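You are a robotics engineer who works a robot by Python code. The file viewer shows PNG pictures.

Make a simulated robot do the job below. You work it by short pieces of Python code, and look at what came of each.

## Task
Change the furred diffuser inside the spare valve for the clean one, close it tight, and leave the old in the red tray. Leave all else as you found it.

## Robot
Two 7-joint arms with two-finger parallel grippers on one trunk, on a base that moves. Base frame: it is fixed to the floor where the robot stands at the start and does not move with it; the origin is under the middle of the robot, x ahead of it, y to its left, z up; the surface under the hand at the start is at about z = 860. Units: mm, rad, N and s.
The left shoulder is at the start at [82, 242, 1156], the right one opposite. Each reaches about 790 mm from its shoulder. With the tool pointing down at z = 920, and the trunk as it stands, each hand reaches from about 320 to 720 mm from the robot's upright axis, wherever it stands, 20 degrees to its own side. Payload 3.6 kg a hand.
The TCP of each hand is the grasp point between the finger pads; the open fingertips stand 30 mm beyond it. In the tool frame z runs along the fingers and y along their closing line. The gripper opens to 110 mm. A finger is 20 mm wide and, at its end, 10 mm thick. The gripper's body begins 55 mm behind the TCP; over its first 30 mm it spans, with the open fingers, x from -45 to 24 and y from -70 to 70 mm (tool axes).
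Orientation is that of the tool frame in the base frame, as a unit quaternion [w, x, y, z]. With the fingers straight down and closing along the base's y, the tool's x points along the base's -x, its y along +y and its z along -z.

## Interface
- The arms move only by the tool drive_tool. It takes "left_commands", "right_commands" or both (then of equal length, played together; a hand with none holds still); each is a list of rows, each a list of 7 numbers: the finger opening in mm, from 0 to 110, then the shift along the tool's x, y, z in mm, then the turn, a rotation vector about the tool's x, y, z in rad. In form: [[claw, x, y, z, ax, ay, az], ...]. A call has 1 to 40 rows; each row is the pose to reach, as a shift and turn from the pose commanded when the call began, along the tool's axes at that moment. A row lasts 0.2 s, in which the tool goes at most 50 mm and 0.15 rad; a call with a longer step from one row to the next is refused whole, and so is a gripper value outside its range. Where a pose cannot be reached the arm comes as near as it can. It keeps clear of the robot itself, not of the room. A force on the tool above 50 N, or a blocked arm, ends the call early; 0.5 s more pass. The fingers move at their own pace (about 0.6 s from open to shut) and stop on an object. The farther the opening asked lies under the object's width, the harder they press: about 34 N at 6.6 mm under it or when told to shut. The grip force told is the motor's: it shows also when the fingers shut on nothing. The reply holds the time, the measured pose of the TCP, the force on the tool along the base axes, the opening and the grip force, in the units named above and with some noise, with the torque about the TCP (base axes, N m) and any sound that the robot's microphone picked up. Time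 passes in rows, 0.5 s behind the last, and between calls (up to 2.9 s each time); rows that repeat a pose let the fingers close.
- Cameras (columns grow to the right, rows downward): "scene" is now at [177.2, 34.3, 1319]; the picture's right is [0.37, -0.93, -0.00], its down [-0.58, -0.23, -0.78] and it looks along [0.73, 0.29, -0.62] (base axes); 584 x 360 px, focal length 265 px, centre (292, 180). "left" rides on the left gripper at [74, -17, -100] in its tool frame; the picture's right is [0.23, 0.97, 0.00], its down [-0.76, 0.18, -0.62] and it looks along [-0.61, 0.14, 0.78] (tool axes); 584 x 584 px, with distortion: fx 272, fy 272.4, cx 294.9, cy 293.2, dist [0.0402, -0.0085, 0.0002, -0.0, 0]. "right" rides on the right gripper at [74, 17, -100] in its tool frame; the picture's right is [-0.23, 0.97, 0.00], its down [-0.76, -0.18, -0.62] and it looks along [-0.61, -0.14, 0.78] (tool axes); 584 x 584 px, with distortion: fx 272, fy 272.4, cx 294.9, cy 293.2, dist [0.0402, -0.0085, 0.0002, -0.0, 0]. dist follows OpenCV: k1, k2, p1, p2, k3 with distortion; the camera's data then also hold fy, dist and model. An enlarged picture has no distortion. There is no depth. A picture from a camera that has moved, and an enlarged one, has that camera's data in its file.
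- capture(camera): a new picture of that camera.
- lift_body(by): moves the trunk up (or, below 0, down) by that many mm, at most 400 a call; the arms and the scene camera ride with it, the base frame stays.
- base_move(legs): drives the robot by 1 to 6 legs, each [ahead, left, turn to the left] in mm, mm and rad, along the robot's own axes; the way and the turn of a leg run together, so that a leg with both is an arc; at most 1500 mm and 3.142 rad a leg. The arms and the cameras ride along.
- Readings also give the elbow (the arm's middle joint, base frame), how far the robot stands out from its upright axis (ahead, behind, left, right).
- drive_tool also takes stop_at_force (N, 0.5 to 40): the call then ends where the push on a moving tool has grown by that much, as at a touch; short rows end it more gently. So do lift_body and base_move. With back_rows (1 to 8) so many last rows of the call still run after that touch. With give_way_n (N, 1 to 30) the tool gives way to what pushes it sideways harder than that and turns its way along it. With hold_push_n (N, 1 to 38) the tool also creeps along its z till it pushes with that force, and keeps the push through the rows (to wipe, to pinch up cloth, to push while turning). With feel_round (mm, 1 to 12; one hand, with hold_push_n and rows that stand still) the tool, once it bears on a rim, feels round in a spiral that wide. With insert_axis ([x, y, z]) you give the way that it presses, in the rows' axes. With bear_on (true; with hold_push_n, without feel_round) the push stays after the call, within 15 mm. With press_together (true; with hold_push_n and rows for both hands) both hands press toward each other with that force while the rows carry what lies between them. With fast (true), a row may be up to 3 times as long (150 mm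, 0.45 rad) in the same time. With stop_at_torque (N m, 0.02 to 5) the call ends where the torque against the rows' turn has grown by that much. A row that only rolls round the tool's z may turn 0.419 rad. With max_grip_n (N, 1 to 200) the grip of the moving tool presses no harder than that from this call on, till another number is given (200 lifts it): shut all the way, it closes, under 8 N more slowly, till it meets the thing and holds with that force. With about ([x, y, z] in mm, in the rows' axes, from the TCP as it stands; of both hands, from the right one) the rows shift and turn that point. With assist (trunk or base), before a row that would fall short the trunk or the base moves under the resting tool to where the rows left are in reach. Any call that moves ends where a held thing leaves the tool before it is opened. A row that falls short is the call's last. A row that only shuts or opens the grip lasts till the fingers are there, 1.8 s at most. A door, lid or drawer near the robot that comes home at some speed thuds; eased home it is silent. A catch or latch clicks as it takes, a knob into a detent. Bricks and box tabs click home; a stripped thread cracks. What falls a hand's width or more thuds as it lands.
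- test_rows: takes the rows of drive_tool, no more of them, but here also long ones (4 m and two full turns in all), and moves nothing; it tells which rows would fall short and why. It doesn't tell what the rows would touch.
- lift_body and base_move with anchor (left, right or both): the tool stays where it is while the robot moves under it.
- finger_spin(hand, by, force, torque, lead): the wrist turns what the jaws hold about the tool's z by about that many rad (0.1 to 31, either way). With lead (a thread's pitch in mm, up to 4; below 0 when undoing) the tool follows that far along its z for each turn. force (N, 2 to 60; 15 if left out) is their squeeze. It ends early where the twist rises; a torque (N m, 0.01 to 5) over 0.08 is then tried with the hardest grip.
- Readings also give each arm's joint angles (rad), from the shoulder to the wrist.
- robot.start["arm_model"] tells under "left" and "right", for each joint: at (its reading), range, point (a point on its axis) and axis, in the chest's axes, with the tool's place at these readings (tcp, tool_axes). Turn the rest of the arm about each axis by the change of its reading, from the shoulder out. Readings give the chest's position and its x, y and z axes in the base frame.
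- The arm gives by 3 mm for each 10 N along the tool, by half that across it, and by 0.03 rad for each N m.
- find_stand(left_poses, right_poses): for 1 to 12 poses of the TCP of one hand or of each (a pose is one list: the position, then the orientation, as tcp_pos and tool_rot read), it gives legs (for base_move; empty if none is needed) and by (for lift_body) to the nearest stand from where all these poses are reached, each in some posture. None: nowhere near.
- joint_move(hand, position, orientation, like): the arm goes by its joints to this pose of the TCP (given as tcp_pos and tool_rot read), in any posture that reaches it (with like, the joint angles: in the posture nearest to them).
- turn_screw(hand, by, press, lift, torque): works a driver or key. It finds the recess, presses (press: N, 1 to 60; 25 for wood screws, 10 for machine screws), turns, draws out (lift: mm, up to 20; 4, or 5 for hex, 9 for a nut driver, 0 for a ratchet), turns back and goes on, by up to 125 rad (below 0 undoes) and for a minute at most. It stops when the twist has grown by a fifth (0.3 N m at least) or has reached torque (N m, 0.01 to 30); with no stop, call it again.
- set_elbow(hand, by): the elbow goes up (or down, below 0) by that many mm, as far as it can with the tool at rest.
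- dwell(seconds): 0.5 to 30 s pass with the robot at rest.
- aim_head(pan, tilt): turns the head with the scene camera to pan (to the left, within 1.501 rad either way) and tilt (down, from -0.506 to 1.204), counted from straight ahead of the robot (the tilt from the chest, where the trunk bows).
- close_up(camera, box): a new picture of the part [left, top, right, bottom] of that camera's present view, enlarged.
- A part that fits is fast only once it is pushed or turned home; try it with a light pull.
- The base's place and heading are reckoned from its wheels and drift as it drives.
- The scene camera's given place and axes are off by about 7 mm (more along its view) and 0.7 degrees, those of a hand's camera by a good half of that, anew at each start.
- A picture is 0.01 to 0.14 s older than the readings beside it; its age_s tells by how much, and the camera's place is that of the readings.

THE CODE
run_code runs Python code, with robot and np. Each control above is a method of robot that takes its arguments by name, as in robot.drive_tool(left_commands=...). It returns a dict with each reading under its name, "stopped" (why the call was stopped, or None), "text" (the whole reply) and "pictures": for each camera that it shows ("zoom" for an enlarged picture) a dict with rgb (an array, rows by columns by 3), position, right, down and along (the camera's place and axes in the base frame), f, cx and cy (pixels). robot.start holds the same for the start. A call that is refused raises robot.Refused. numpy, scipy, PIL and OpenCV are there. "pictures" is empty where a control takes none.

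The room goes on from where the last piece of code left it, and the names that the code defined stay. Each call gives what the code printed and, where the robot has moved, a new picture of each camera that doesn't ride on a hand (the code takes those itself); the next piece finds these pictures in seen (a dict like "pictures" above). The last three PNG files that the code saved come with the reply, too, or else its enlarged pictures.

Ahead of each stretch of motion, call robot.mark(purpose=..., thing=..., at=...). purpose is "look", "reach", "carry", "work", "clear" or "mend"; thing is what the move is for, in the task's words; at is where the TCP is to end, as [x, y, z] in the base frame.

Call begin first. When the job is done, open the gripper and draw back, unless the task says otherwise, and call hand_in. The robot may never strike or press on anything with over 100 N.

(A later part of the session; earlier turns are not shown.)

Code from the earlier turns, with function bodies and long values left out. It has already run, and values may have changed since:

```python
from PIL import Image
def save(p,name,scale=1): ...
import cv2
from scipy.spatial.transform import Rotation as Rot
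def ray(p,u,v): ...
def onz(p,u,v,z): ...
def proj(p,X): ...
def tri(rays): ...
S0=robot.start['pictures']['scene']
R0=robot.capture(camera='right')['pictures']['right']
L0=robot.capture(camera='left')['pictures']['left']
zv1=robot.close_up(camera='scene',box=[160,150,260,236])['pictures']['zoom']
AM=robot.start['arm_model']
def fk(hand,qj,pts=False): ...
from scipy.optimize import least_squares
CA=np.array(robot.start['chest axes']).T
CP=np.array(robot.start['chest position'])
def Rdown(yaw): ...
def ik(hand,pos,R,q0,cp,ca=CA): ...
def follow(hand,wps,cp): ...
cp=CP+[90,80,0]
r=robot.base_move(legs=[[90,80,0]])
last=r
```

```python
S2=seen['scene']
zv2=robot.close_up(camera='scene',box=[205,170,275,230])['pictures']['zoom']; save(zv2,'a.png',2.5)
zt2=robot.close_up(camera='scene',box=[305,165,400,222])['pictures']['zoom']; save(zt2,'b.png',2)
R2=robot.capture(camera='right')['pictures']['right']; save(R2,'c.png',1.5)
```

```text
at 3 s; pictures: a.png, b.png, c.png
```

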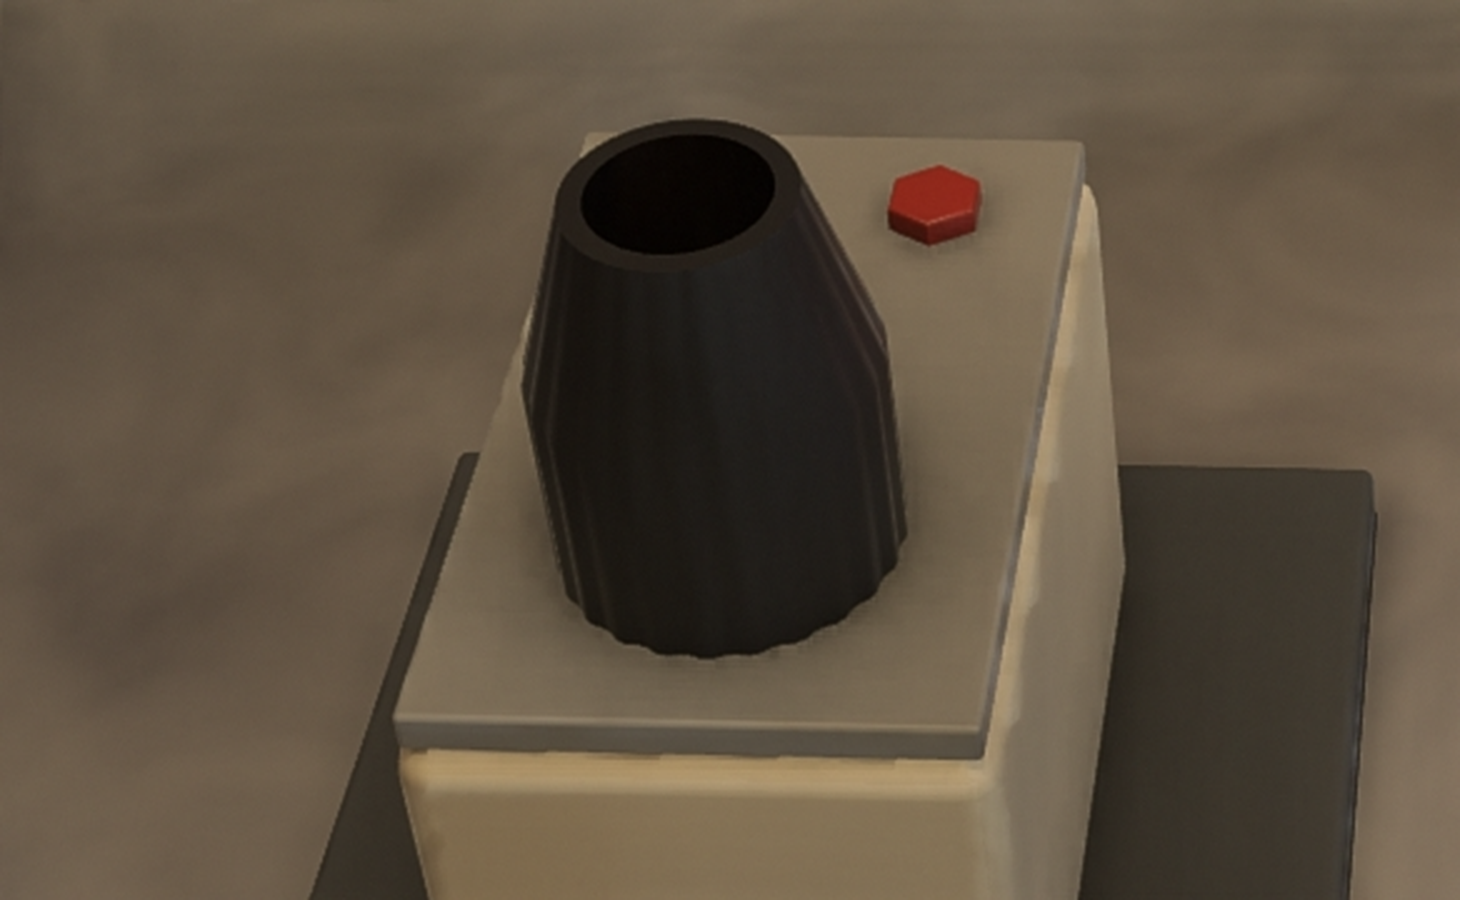

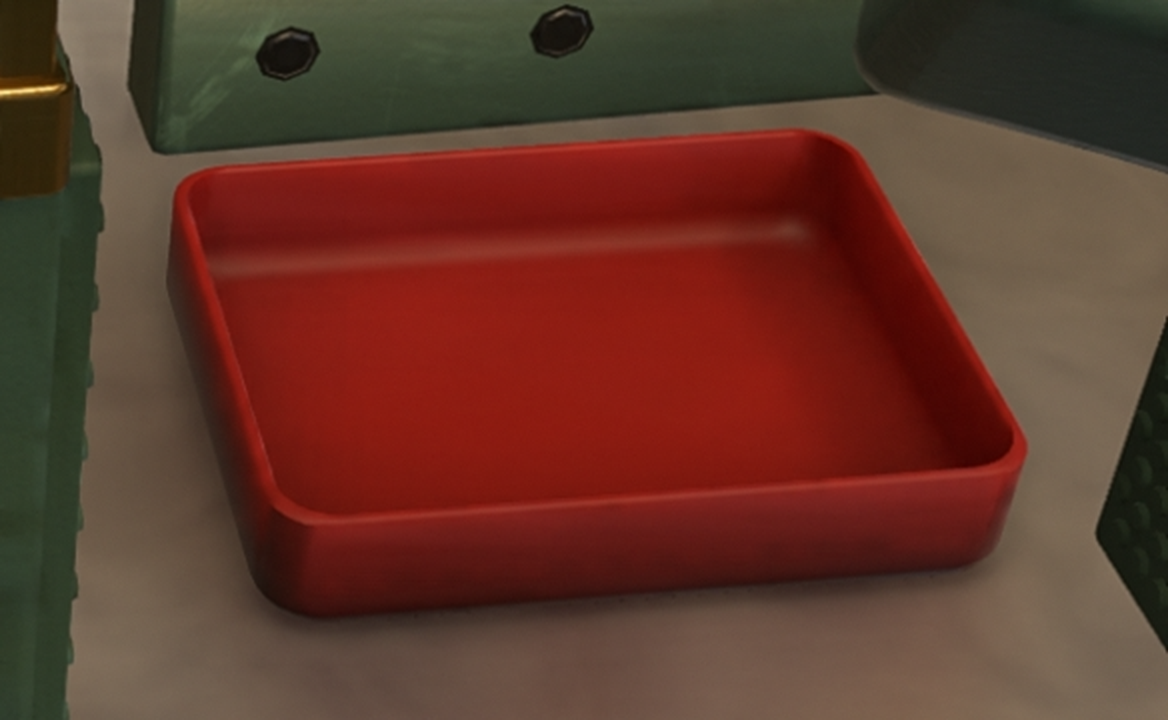

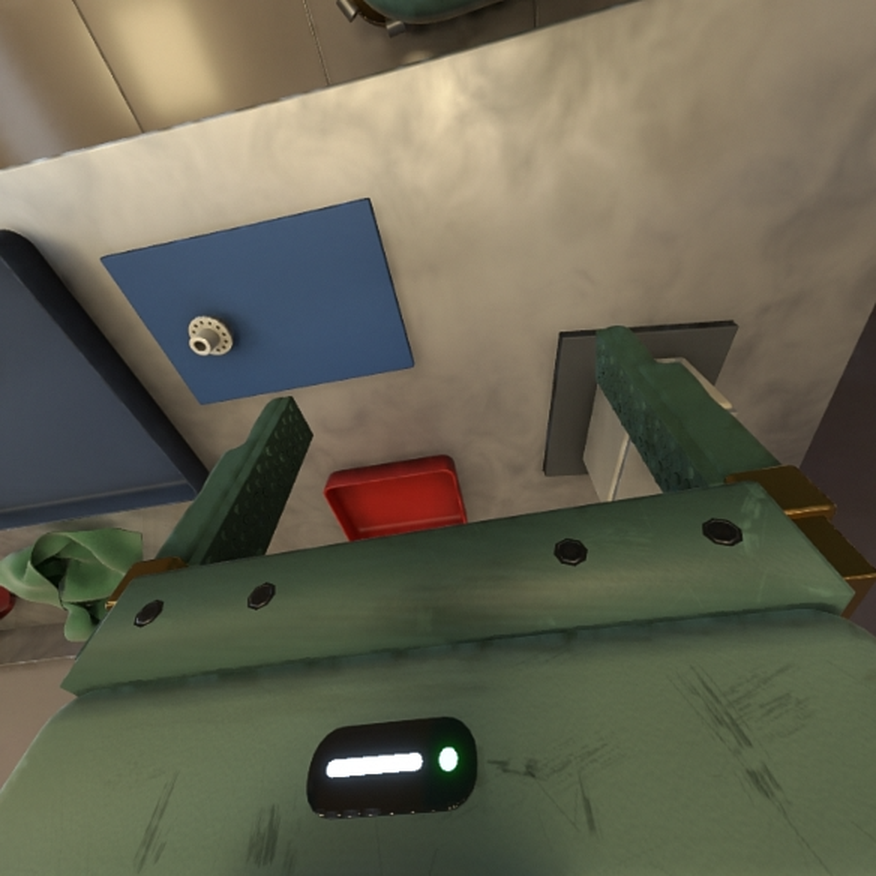

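```python
s=2.5
print('top',tri([ray(zv1,595/s,89/s),ray(zv2,679/s,194/s)]))
print('FR',tri([ray(zv1,790/s,426/s),ray(zv2,981/s,728/s)]),'FL',tri([ray(zv1,428/s,418/s),ray(zv2,393/s,716/s)]))
for z in (1015,1020,1025): print(z,onz(zv2,679/s,194/s,z))
for z in (955,960,965): print(z,onz(zv2,733/s,540/s,z))
print('tray rim',[onz(zt2,u/2,v/2,890) for u,v in ((280,528),(1040,470),(840,127),(168,172))])
def q2R(q): return Rot.from_quat([q[1],q[2],q[3],q[0]]).as_matrix()
def pose(hand,r=None):
    r=r or last
    return np.array(r[hand+'_tcp_pos'],float),q2R(r[hand+'_tool_rot'])
from scipy.interpolate import CubicSpline,PchipInterpolator
def plan(hand,wps,step=35,rstep=0.12,start=None,g0=None,nmin=2,n=None):
    """wps: list of (pos,yaw,gap); smooth path through them"""
    p0,R0_=start or pose(hand)
    g0=min(110,last[hand+'_finger_gap']) if g0 is None else g0
    P=[np.r_[p0,0,0,0,g0]]
    for p,y,g in wps:
        Rt=Rdown(y) if np.isscalar(y) else y
        P.append(np.r_[p,Rot.from_matrix(R0_.T@Rt).as_rotvec(),g])
    P=np.array(P);d=np.diff(P,axis=0)
    L=np.maximum(np.maximum(np.linalg.norm(d[:,:3],axis=1)/step,np.linalg.norm(d[:,3:6],axis=1)/rstep),1e-3)
    t=np.r_[0,np.cumsum(L)];f=PchipInterpolator(t,P,axis=0)
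    n=n or max(nmin,int(np.ceil(t[-1]*1.3)))
    while True:
        u=np.arange(1,n+1)/n;u=0.5*u+0.5*(3*u*u-2*u**3)
        Q=f(u*t[-1]);D=np.diff(np.vstack([P[:1],Q]),axis=0)
        if np.linalg.norm(D[:,:3],axis=1).max()<48 and np.linalg.norm(D[:,3:6],axis=1).max()<0.145: break
        n+=1
    return [[float(np.clip(x[6],0,110))]+[float(a) for a in R0_.T@(x[:3]-p0)]+[float(a) for a in x[3:6]] for x in Q]
def show(r,hands=('left','right')):
    print('t',r['clock'],'stopped:',r['stopped'])
    for h in hands:
        p,R=pose(h,r);e=Rot.from_matrix(R@np.diag([-1.,1,-1]).T)
        print(h,p,'yaw %.3f'%np.arctan2(-R[1,0],-R[0,0]),'z-axis',np.round(R[:,2],4).tolist(),'F',r[h+'_contact_force'],'T',r[h+'_torque'],'gap',r[h+'_finger_gap'],'grip',r[h+'_grip_force'],'q',r[h+'_joint angles'])
    known=('clock','left_','right_','trunk','robot x','stands','chest','head')
    for l in r['text'].splitlines():
        if not l.startswith(known) or 'mean' in l: print('  >',l)
def drive(hand,rows,**k):
    global last
    last=robot.drive_tool(**{hand+'_commands':rows},**k);show(last,(hand,));return last
rows=plan('left',[([655,107,1075],-0.8,75)])
print(len(rows),robot.test_rows(left_commands=rows)['text'])
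robot.mark(purpose='reach',thing='nozzle of the spare valve',at=[655,107,1075])
drive('left',rows)
L1=robot.capture(camera='left')['pictures']['left'];save(L1,'l.png',1.5)
```

```text
top (array([ 654.41,  108.93, 1019.24]), [np.float64(0.24464521780802864), np.float64(0.2446452178080132)])
FR (array([617.56,  79.58, 960.74]), [np.float64(0.1866505397137175), np.float64(0.18665053971389128)]) FL (array([630.73, 150.88, 960.77]), [np.float64(0.3032708707841066), np.float64(0.30327087078400056)])
1015 [ 659.48  109.65 1015.  ]
1020 [ 653.14  108.96 1020.  ]
1025 [ 646.8   108.26 1025.  ]
955 [661.51 110.35 955.  ]
960 [656.18 109.76 960.  ]
965 [650.86 109.17 965.  ]
tray rim [array([695.86, -81.74, 890.  ]), array([ 688.96, -229.73,  890.  ]), array([ 798.07, -234.33,  890.  ]), array([804.93, -86.06, 890.  ])]
12 every row is in reach
t 6.4 stopped: None
left [ 651.2  104.5 1074. ] yaw -0.801 z-axis [-0.0029, 0.0034, -1.0] F [0.9, 0.2, -0.6] T [-0.02, -0.03, 0.0] gap 75.0 grip 0.1 q [1.923, 0.126, -1.492, 1.136, 2.445, -2.162, 0.983]
  > left joints allow a turn about the tool's z of: [4.363, -2.443]
at 6 s; pictures: scene, l.png
```

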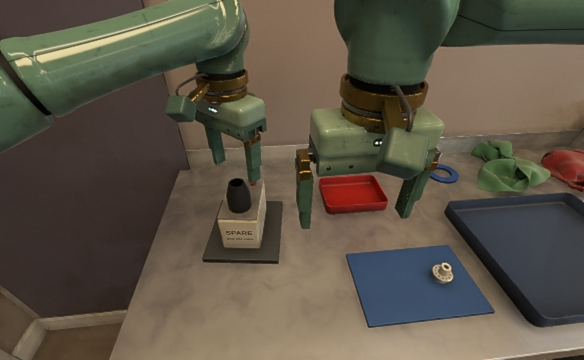

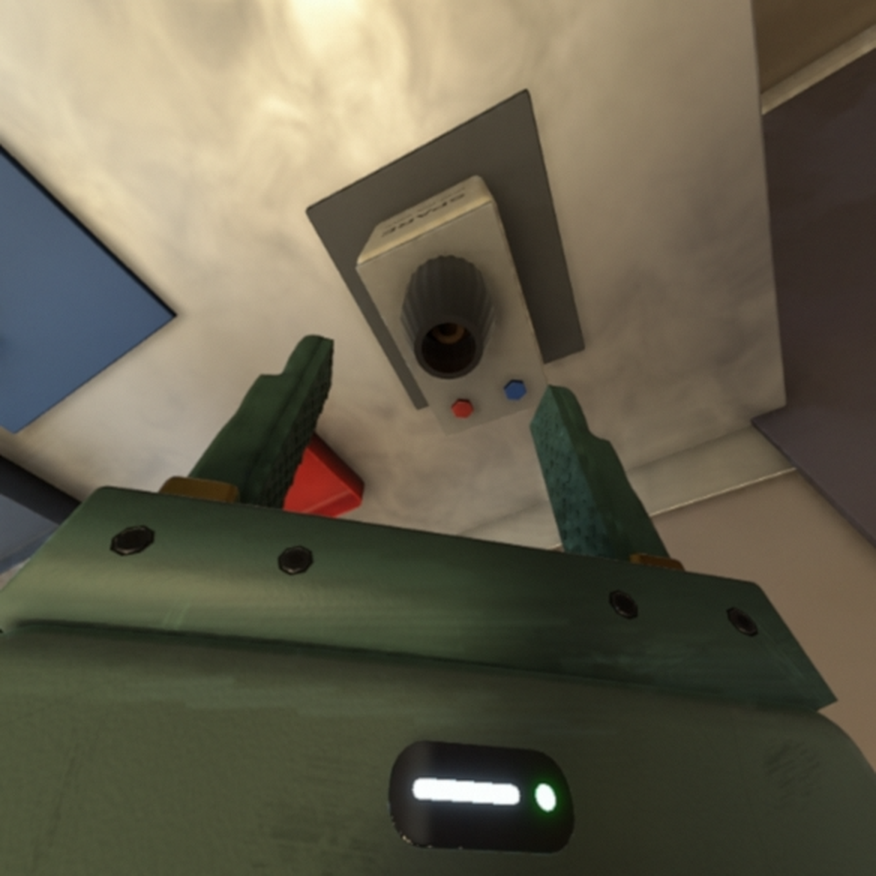

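```python
r=robot.capture(camera='left');print(r['text']);L1=r['pictures']['left']
print({k:v for k,v in L1.items() if k!='rgb'})
zl=robot.close_up(camera='left',box=[190,110,400,320])['pictures']['zoom']; save(zl,'a.png',2)
zl2=robot.close_up(camera='left',box=[250,160,350,260])['pictures']['zoom']; save(zl2,'b.png',2)
zs=robot.close_up(camera='scene',box=[190,130,290,225])['pictures']['zoom']; save(zs,'c.png',2.5)
```

```text
taken
{'position': array([ 589.1,  144.9, 1173.2]), 'right': array([0.54, 0.84, 0.  ]), 'down': array([ 0.66, -0.43,  0.62]), 'along': array([ 0.52, -0.33, -0.79]), 'f': 272.0, 'cx': 294.9, 'cy': 293.2, 'fy': 272.4, 'dist': array([ 0.04, -0.01,  0.  , -0.  ,  0.  ]), 'model': 'radial', 'age_s': 0.093}
at 6 s; pictures: a.png, b.png, c.png
```

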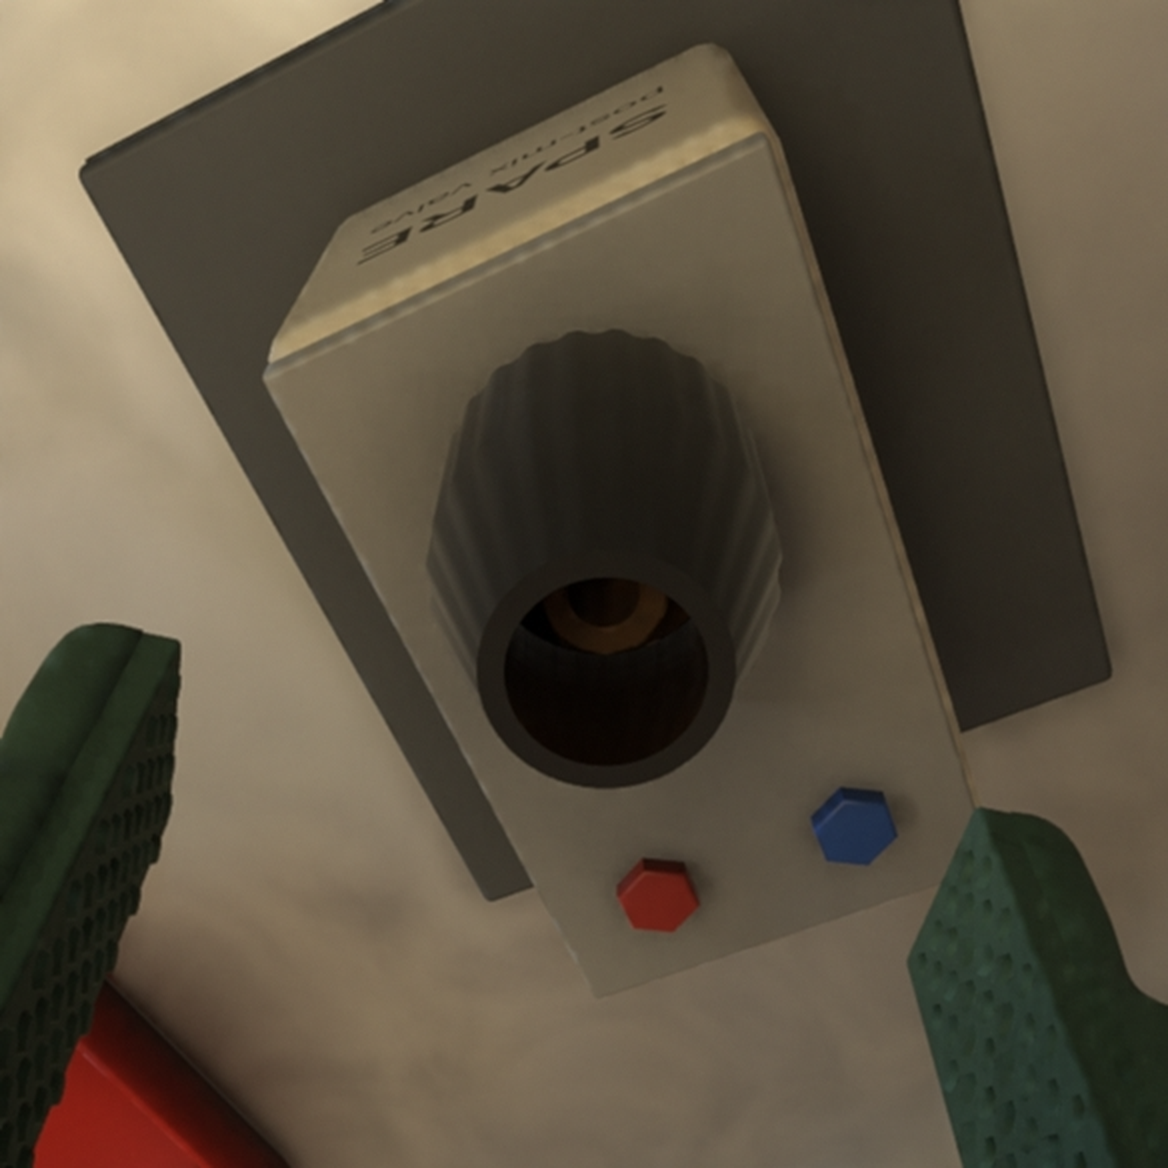

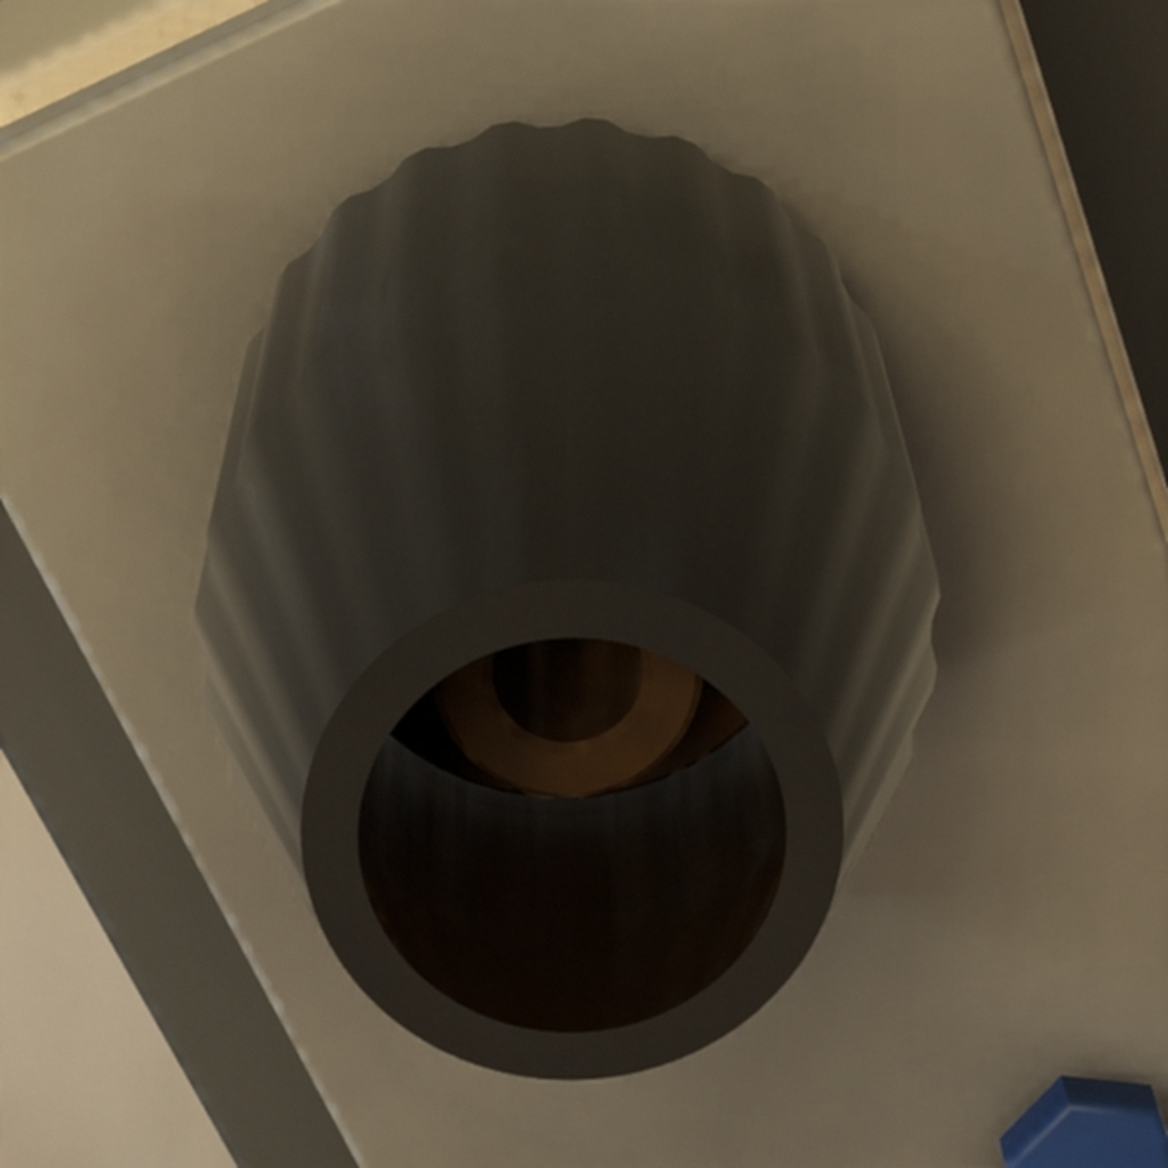

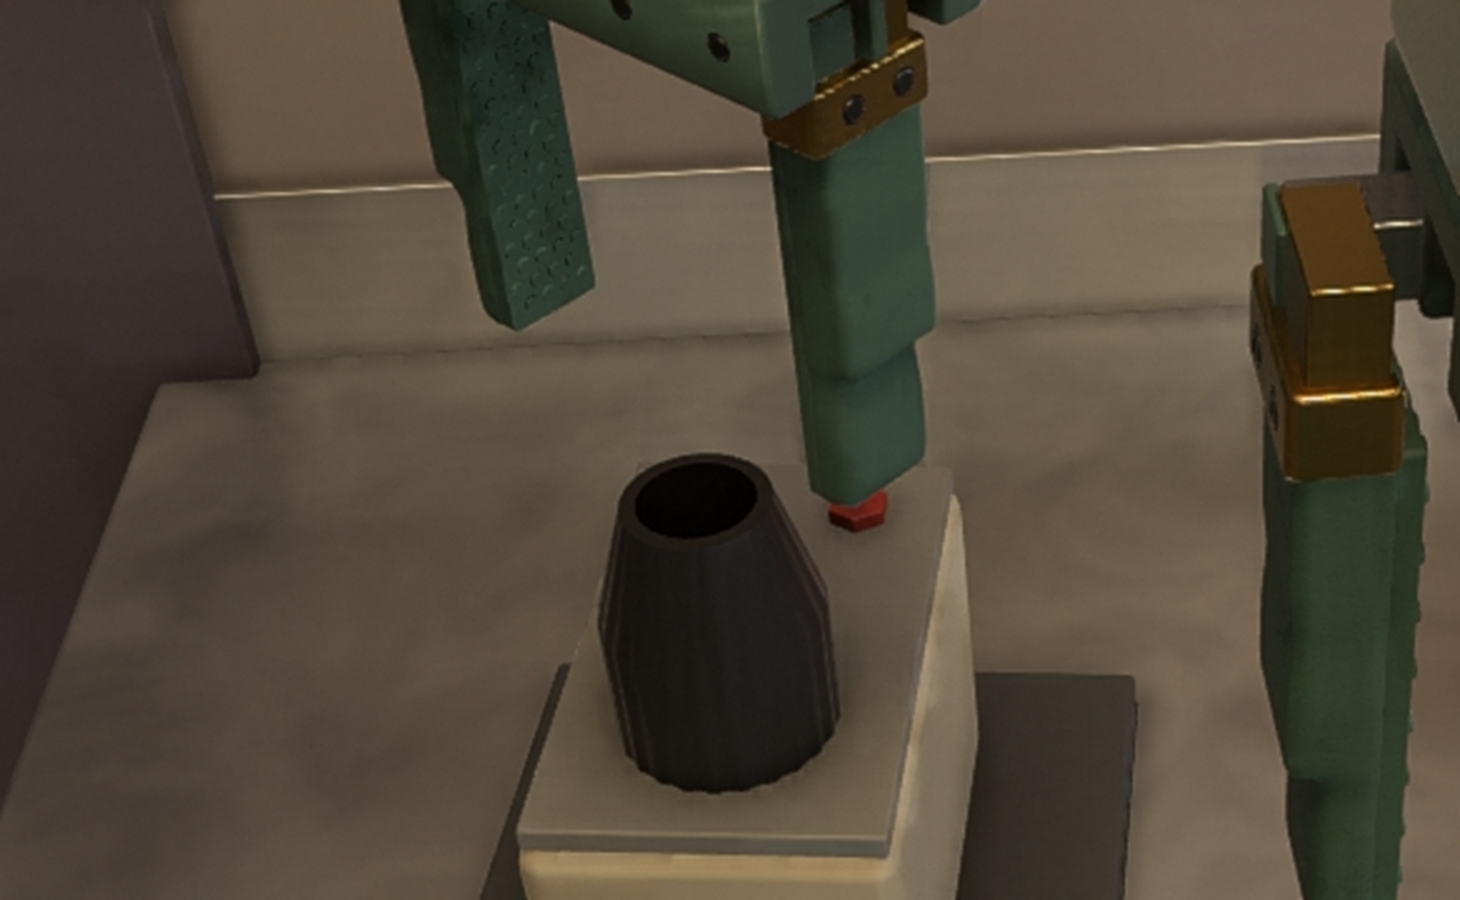

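```python
p,R=pose('left')
print('cam in tool',R.T@(zl['position']-p), np.round(R.T@np.array([zl['right'],zl['down'],zl['along']]).T,4).T.tolist())
for sy in (1,-1):
  for sx in (1,-1):
    X=p+R@np.array([10*sx,37.5*sy,30])
    print(sx,sy,X,proj(zl,X)*2,proj(zs,X)*2.5)
for nm,a,b in (('f+ near',(978,808),(517,332)),('f+ far',(908,965),(594,286)),('FR',(264,378),(888,840)),('FL',(768,141),(517,833))):
    X,e=tri([ray(zl,a[0]/2,a[1]/2),ray(zs,b[0]/2.5,b[1]/2.5)]);print(nm,X,e,R.T@(X-p))
X,e=tri([ray(zl2,572/2,833/2),ray(zs,696/2.5,500/2.5)]);print('top',X,e,R.T@(X-p))
for nm,a in (('f+ near',(978,808)),('f+ far',(908,965)),('f- near',(180,641)),('f- far',(170,800))):
    print(nm,R.T@(onz(zl,a[0]/2,a[1]/2,p[2]-30)-p))
```

```text
cam in tool [ 72.67 -16.45 -98.88] [[0.2266, 0.974, 0.0004], [-0.762, 0.1775, -0.6227], [-0.6066, 0.1409, 0.7824]]
1 1 [ 671.08  137.88 1044.06] [[982.59 774.62]] [[524.28 355.74]]
-1 1 [ 685.    123.52 1043.97] [[908.55 939.14]] [[605.1  307.66]]
1 -1 [ 617.22   85.69 1044.03] [[195.24 606.92]] [[812.72 508.37]]
-1 -1 [ 631.14   71.32 1043.95] [[180.45 796.94]] [[891.83 452.2 ]]
f+ near [ 669.05  137.2  1051.35] [np.float64(0.7657080873395122), np.float64(0.7657080873395126)] [10.96 35.57 22.71]
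f+ far [ 681.67  123.9  1051.74] [np.float64(0.5611273478786363), np.float64(0.5611273478785942)] [-7.37 35.37 22.24]
FR [615.35  78.63 962.81] [np.float64(1.0371591913398819), np.float64(1.0371591913398213)] [  5.88 -43.78 111.2 ]
FL [627.04 148.52 963.79] [np.float64(1.6930468876112525), np.float64(1.6930468876112585)] [ 47.94  13.25 110.43]
top [ 651.09  108.36 1022.04] [np.float64(0.5353524630347352), np.float64(0.5353524630345928)] [ 2.62  2.59 51.97]
f+ near [ 6.4  38.53 30.04]
f+ far [-13.16  38.64  29.95]
f- near [  6.39 -38.6   30.02]
f- far [-10.54 -38.45  29.94]
at 6 s; pictures: none, as the robot has not moved
```

```python
print(last['robot x, y, heading'],last['chest position'],S2['position'],zs['position'])
stateA=last
robot.mark(purpose='reach',thing='nozzle of the spare valve',at=[653,107.4,997])
drive('left',plan('left',[([653,107.4,997],-0.8,60)],step=22))
print(last['robot x, y, heading'],last['chest position'])
stateB=last
zlB=robot.close_up(camera='left',box=[165,130,425,390])['pictures']['zoom']; save(zlB,'a.png',2)
zsB=robot.close_up(camera='scene',box=[200,165,280,230])['pictures']['zoom']; save(zsB,'c.png',2.5)
```

```text
[91.1, 80.7, -0.004] [153.2, 81.5, 1158.1] [ 274.    67.6 1319. ] [ 273.4   67.3 1318.9]
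t 8.2 stopped: None
left [655.2 109.8 997.3] yaw -0.804 z-axis [0.0018, -0.0008, -1.0] F [-0.3, -0.1, -1.2] T [0.02, 0.01, -0.02] gap 58.9 grip 0.1 q [1.77, 0.164, -1.497, 1.213, 2.238, -2.023, 0.923]
  > left joints allow a turn about the tool's z of: [4.363, -2.618]
[91.1, 80.7, -0.005] [153.4, 81.3, 1158.1]
at 8 s; pictures: scene, a.png, c.png
```

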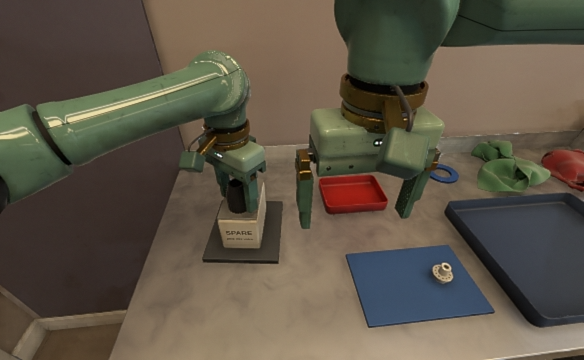

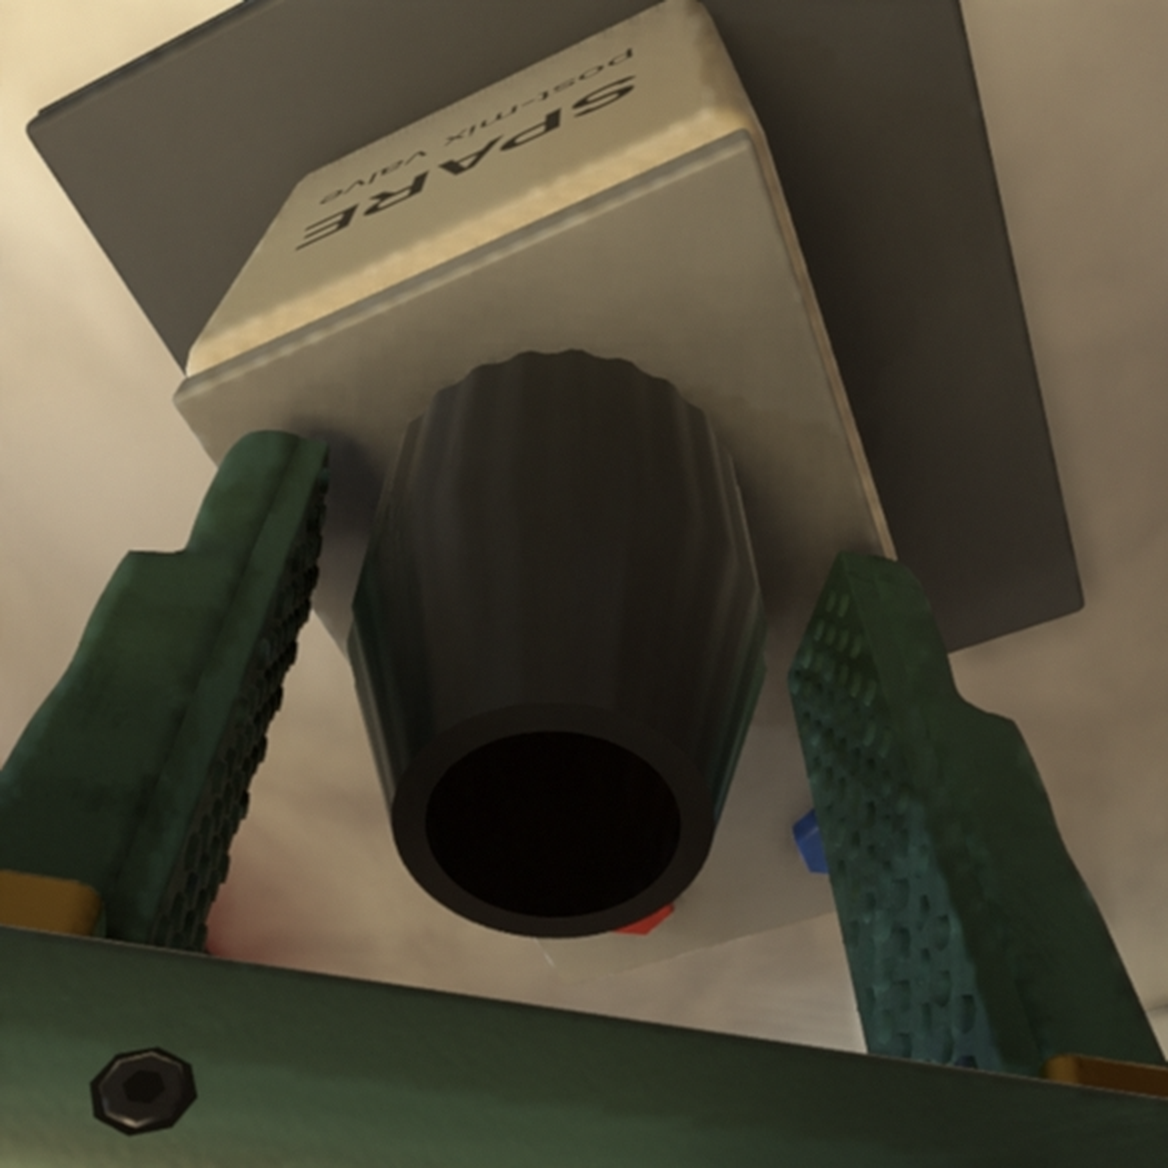

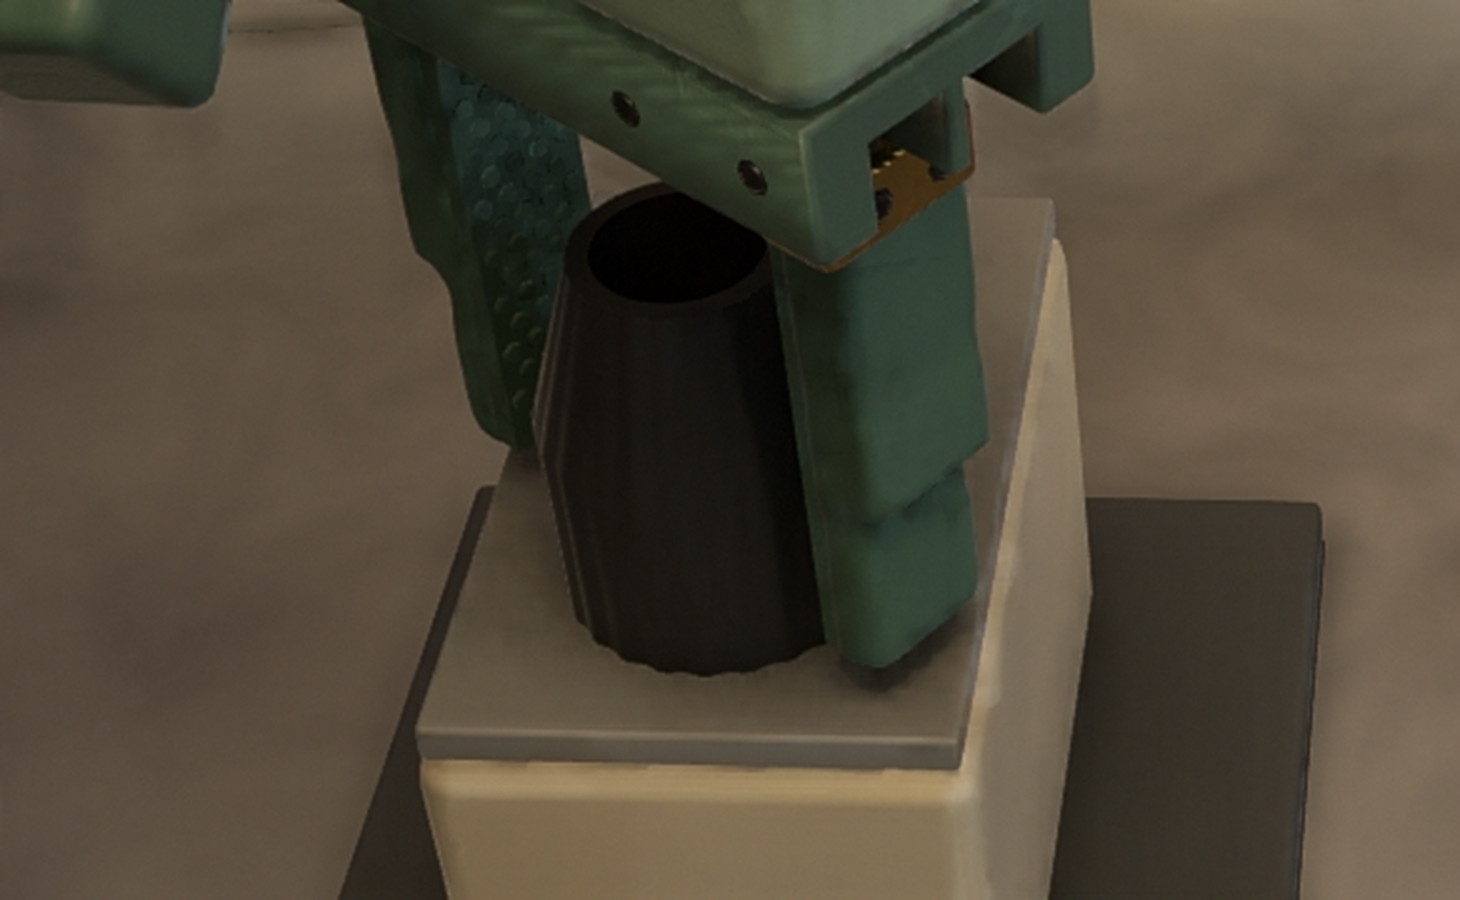

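```python
from scipy.ndimage import map_coordinates,gaussian_filter
def edgepts(pic,cen,ax,sc=2,w=8,sign=0,ang=(0,360),n=72,rot=0):
    """ellipse guess in saved-picture pixels; returns edge points in native pixels"""
    g=gaussian_filter(np.asarray(pic['rgb'],float).mean(2),0.8);out=[]
    c=(np.array(cen)+0.5)/sc-0.5;a=np.array(ax)/sc
    Rr=np.array([[np.cos(rot),-np.sin(rot)],[np.sin(rot),np.cos(rot)]])
    for t in np.radians(np.linspace(*ang,n,endpoint=False)):
        p=c+Rr@(a*[np.cos(t),np.sin(t)]);nn=Rr@np.array([np.cos(t)/a[0],np.sin(t)/a[1]]);nn/=np.linalg.norm(nn)
        ss=np.arange(-w,w,0.1);P=p+ss[:,None]*nn
        v=np.gradient(map_coordinates(g,[P[:,1],P[:,0]],order=3));v=np.abs(v) if sign==0 else v*sign
        out.append(P[np.argmax(v)])
    return np.array(out)
def circ(pic,pts,z):
    X=np.array([onz(pic,u,v,z)[:2] for u,v in pts]);c=X.mean(0)
    s=least_squares(lambda x:np.linalg.norm(X-x[:2],axis=1)-x[2],np.r_[c,np.linalg.norm(X-c,axis=1).mean()],loss='soft_l1',f_scale=0.05)
    return np.r_[s.x,np.median(np.abs(s.fun))]
eA=edgepts(zl2,(572,834),(213,197),sign=1,w=5);eB=edgepts(zlB,(553,824),(127,93),sign=1,w=5);eS=edgepts(zv2,(679,194),(97,59),sc=2.5,sign=1,w=4,rot=-0.12)
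for z in (1012,1015,1018,1021,1024): print(z,circ(zl2,eA,z),circ(zlB,eB,z),circ(zv2,eS,z))
for nm,a,b in (('FR',(264,378),(173,401)),('FL',(768,141),(749,139)),('plateFR',(80,172),(27,127)),('plateBL',(1111,678),(1084,606))):
    print(nm,tri([ray(zl,a[0]/2,a[1]/2),ray(zlB,b[0]/2,b[1]/2)]))
for z in (955,958,961,964):
    print(z,np.linalg.norm(onz(zl,132,189,z)-onz(zl,384,70.5,z)),np.linalg.norm(onz(zlB,86.5,200.5,z)-onz(zlB,374.5,69.5,z)))
p,R=pose('left')
for nm,a in (('f+ near',(841,551)),('f+ far',(788,678)),('f- near',(329,441))):
    print(nm,R.T@(onz(zlB,a[0]/2,a[1]/2,p[2]-30)-p))
print('cam in tool',R.T@(zlB['position']-p))
```

```text
1012 [655.96 105.06  11.73   0.01] [656.63 103.28  12.03   0.02] [663.67 110.31  11.73   0.03]
1015 [654.72 105.8   11.51   0.01] [654.3  104.9   11.6    0.01] [659.86 109.89  11.62   0.03]
1018 [653.47 106.54  11.29   0.01] [651.98 106.52  11.18   0.01] [656.05 109.47  11.5    0.03]
1021 [652.23 107.28  11.07   0.01] [649.66 108.14  10.75   0.01] [652.24 109.06  11.39   0.03]
1024 [650.98 108.03  10.86   0.01] [647.33 109.76  10.33   0.01] [648.44 108.64  11.27   0.03]
FR (array([615.52,  77.25, 961.92]), [np.float64(0.3769986938646001), np.float64(0.37699869386498114)])
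FL (array([629.92, 146.56, 949.6 ]), [np.float64(0.5028088958456849), np.float64(0.5028088958455479)])
plateFR (array([583.03,  45.36, 875.98]), [np.float64(0.15342500893627517), np.float64(0.15342500893611644)])
plateBL (array([776.22, 161.46, 867.48]), [np.float64(0.040418795525586124), np.float64(0.040418795525533124)])
955 72.90530594892505 73.6935909052734
958 71.9029415224962 72.13668405516198
961 70.90057709606737 70.57977720505055
964 69.8982126696385 69.02287035493916
f+ near [ 5.91 28.83 30.01]
f+ far [-13.62  28.86  30.05]
f- near [  6.23 -32.86  29.96]
cam in tool [ 72.88 -18.94 -99.85]
at 8 s; pictures: none, as the robot has not moved
```

```python
def camR(pic): return np.array([pic['right'],pic['down'],pic['along']]).T
for nm,pic,st in (('L0',L0,robot.start),('L1',L1,stateA),('zl',zl,stateA),('zl2',zl2,stateA),('zlB',zlB,stateB)):
    p,R=pose('left',st);print(nm,pic['position'],R.T@(pic['position']-p),pic['position']-p-R@[74,-17,-100],np.round(Rot.from_matrix(R.T@camR(pic)).as_rotvec(),4).tolist())
for i in range(3):
    r=robot.capture(camera='left');pic=r['pictures']['left'];print(pic['position'],r.keys())
for nm,pic,st in (('R0',R0,robot.start),('now',robot.capture(camera='right')['pictures']['right'],stateB)):
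    p,R=pose('right',st);print(nm,pic['position'],R.T@(pic['position']-p),np.round(Rot.from_matrix(R.T@camR(pic)).as_rotvec(),4).tolist())
for st in (robot.start,stateA,stateB):
    T,A=fk('left',st['left_joint angles']);print(np.array(st['chest position'])+np.array(st['chest axes']).T@T,st['left_tcp_pos'])
```

```text
L0 [ 329.7  262.5 1253.8] [  74.74  -18.15 -101.4 ] [-0.73 -1.15  1.4 ] [-0.5649, -0.4506, 1.2881]
L1 [ 589.1  144.9 1173.2] [ 72.67 -16.45 -98.88] [ 1.31 -0.57 -1.12] [-0.5665, -0.4503, 1.288]
zl [ 589.1  144.9 1173.2] [ 72.67 -16.45 -98.88] [ 1.31 -0.57 -1.12] [-0.5665, -0.4503, 1.288]
zl2 [ 589.1  144.9 1173.2] [ 72.67 -16.45 -98.88] [ 1.31 -0.57 -1.12] [-0.5665, -0.4503, 1.288]
zlB [ 590.8  149.2 1097. ] [ 72.88 -18.94 -99.85] [-0.62 -2.16 -0.15] [-0.5694, -0.4503, 1.2866]
[ 590.8  149.2 1097. ] dict_keys(['stopped', 'text', 'taken', 'pictures'])
[ 590.8  149.2 1097. ] dict_keys(['stopped', 'text', 'taken', 'pictures'])
[ 590.8  149.2 1097. ] dict_keys(['stopped', 'text', 'taken', 'pictures'])
R0 [ 320.3 -103.7 1210.1] [ 72.6   19.7  -98.26] [-0.4783, -0.6038, 1.7217]
now [ 408.9  -24.2 1210.7] [  74.63   16.85 -100.15] [-0.4782, -0.6035, 1.7243]
[ 402.79  280.99 1153.61] [404.4, 280.8, 1152.4]
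[ 651.1   105.04 1073.16] [651.2, 104.5, 1074.0]
[653.95 109.07 997.95] [655.2, 109.8, 997.3]
at 8 s; pictures: none, as the robot has not moved
```

```python
def mount(hand):
    sg=-1 if hand=='left' else 1
    az=np.arctan(0.2327)*sg;ce=0.7826;se=np.sqrt(1-ce*ce)
    al=np.array([-se*np.cos(az),-se*np.sin(az),ce]);ri=np.array([-np.sin(az),np.cos(az),0]);return np.array([74,17.2*sg,-100]),np.array([ri,np.cross(al,ri),al]).T
def cpose(hand,pic=None):
    pic=pic or robot.capture(camera=hand)['pictures'][hand]
    t,M=mount(hand);R=Rot.from_matrix(camR(pic)@M.T).as_matrix();return pic['position']-R@t,R
def yawof(R): return np.arctan2(-R[1,0],-R[0,0])
for pic in (L0,zl,zlB):
    p,R=cpose('left',pic);print(p,yawof(R),np.round(R[:,2],4).tolist())
def overlay(pic,polys,name,sc=2,gain=1.0):
    im=cv2.resize(np.clip(255*(np.asarray(pic['rgb'])/255.)**(1/gain),0,255).astype(np.uint8),None,fx=sc,fy=sc,interpolation=cv2.INTER_CUBIC)
    for P in polys:
        uv=(proj(pic,np.array(P))+0.5)*sc-0.5
        cv2.polylines(im,[np.round(uv*16).astype(np.int32)],False,(255,255,0),1,cv2.LINE_AA,4)
    Image.fromarray(im).save(name)
def ring(c,r):
    t=np.linspace(0,2*np.pi,60);return np.array(c)+r*np.stack([np.cos(t),np.sin(t),0*t],1)
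def fingers(p,R,g):
    out=[]
    for sy in (1,-1):
        out.append([p+R@np.array([x,sy*g/2,z]) for x,z in ((10,-40),(10,30),(-10,30),(-10,-40))])
        out.append([p+R@np.array([x,sy*(g/2+y),30]) for x,y in ((10,0),(10,10),(-10,10),(-10,0))])
    return out
pB,RB=cpose('left',zlB)
overlay(zlB,fingers(pB,RB,60)+[ring([653.1,105.7,1016.5],14.4),ring([653.1,105.7,960],22)],'a.png',2,1.5)
overlay(zsB,fingers(pB,RB,60)+[ring([653.1,105.7,1016.5],14.4),ring([653.1,105.7,960],22)],'b.png',2.5,1.5)
pA,RA=cpose('left',zl)
overlay(zs,fingers(pA,RA,75)+[ring([653.1,105.7,1016.5],14.4),ring([653.1,105.7,960],22)],'c.png',2.5,1.5)
```

```text
[ 403.63  279.67 1153.74] 0.00167810934800739 [-0.0004, -0.0016, -1.0]
[ 652.66  104.02 1072.89] -0.8011662744407787 [-0.0029, 0.003, -1.0]
[655.04 107.82 997.34] -0.8022991248429753 [0.0044, -0.0014, -1.0]
at 8 s; pictures: a.png, b.png, c.png
```

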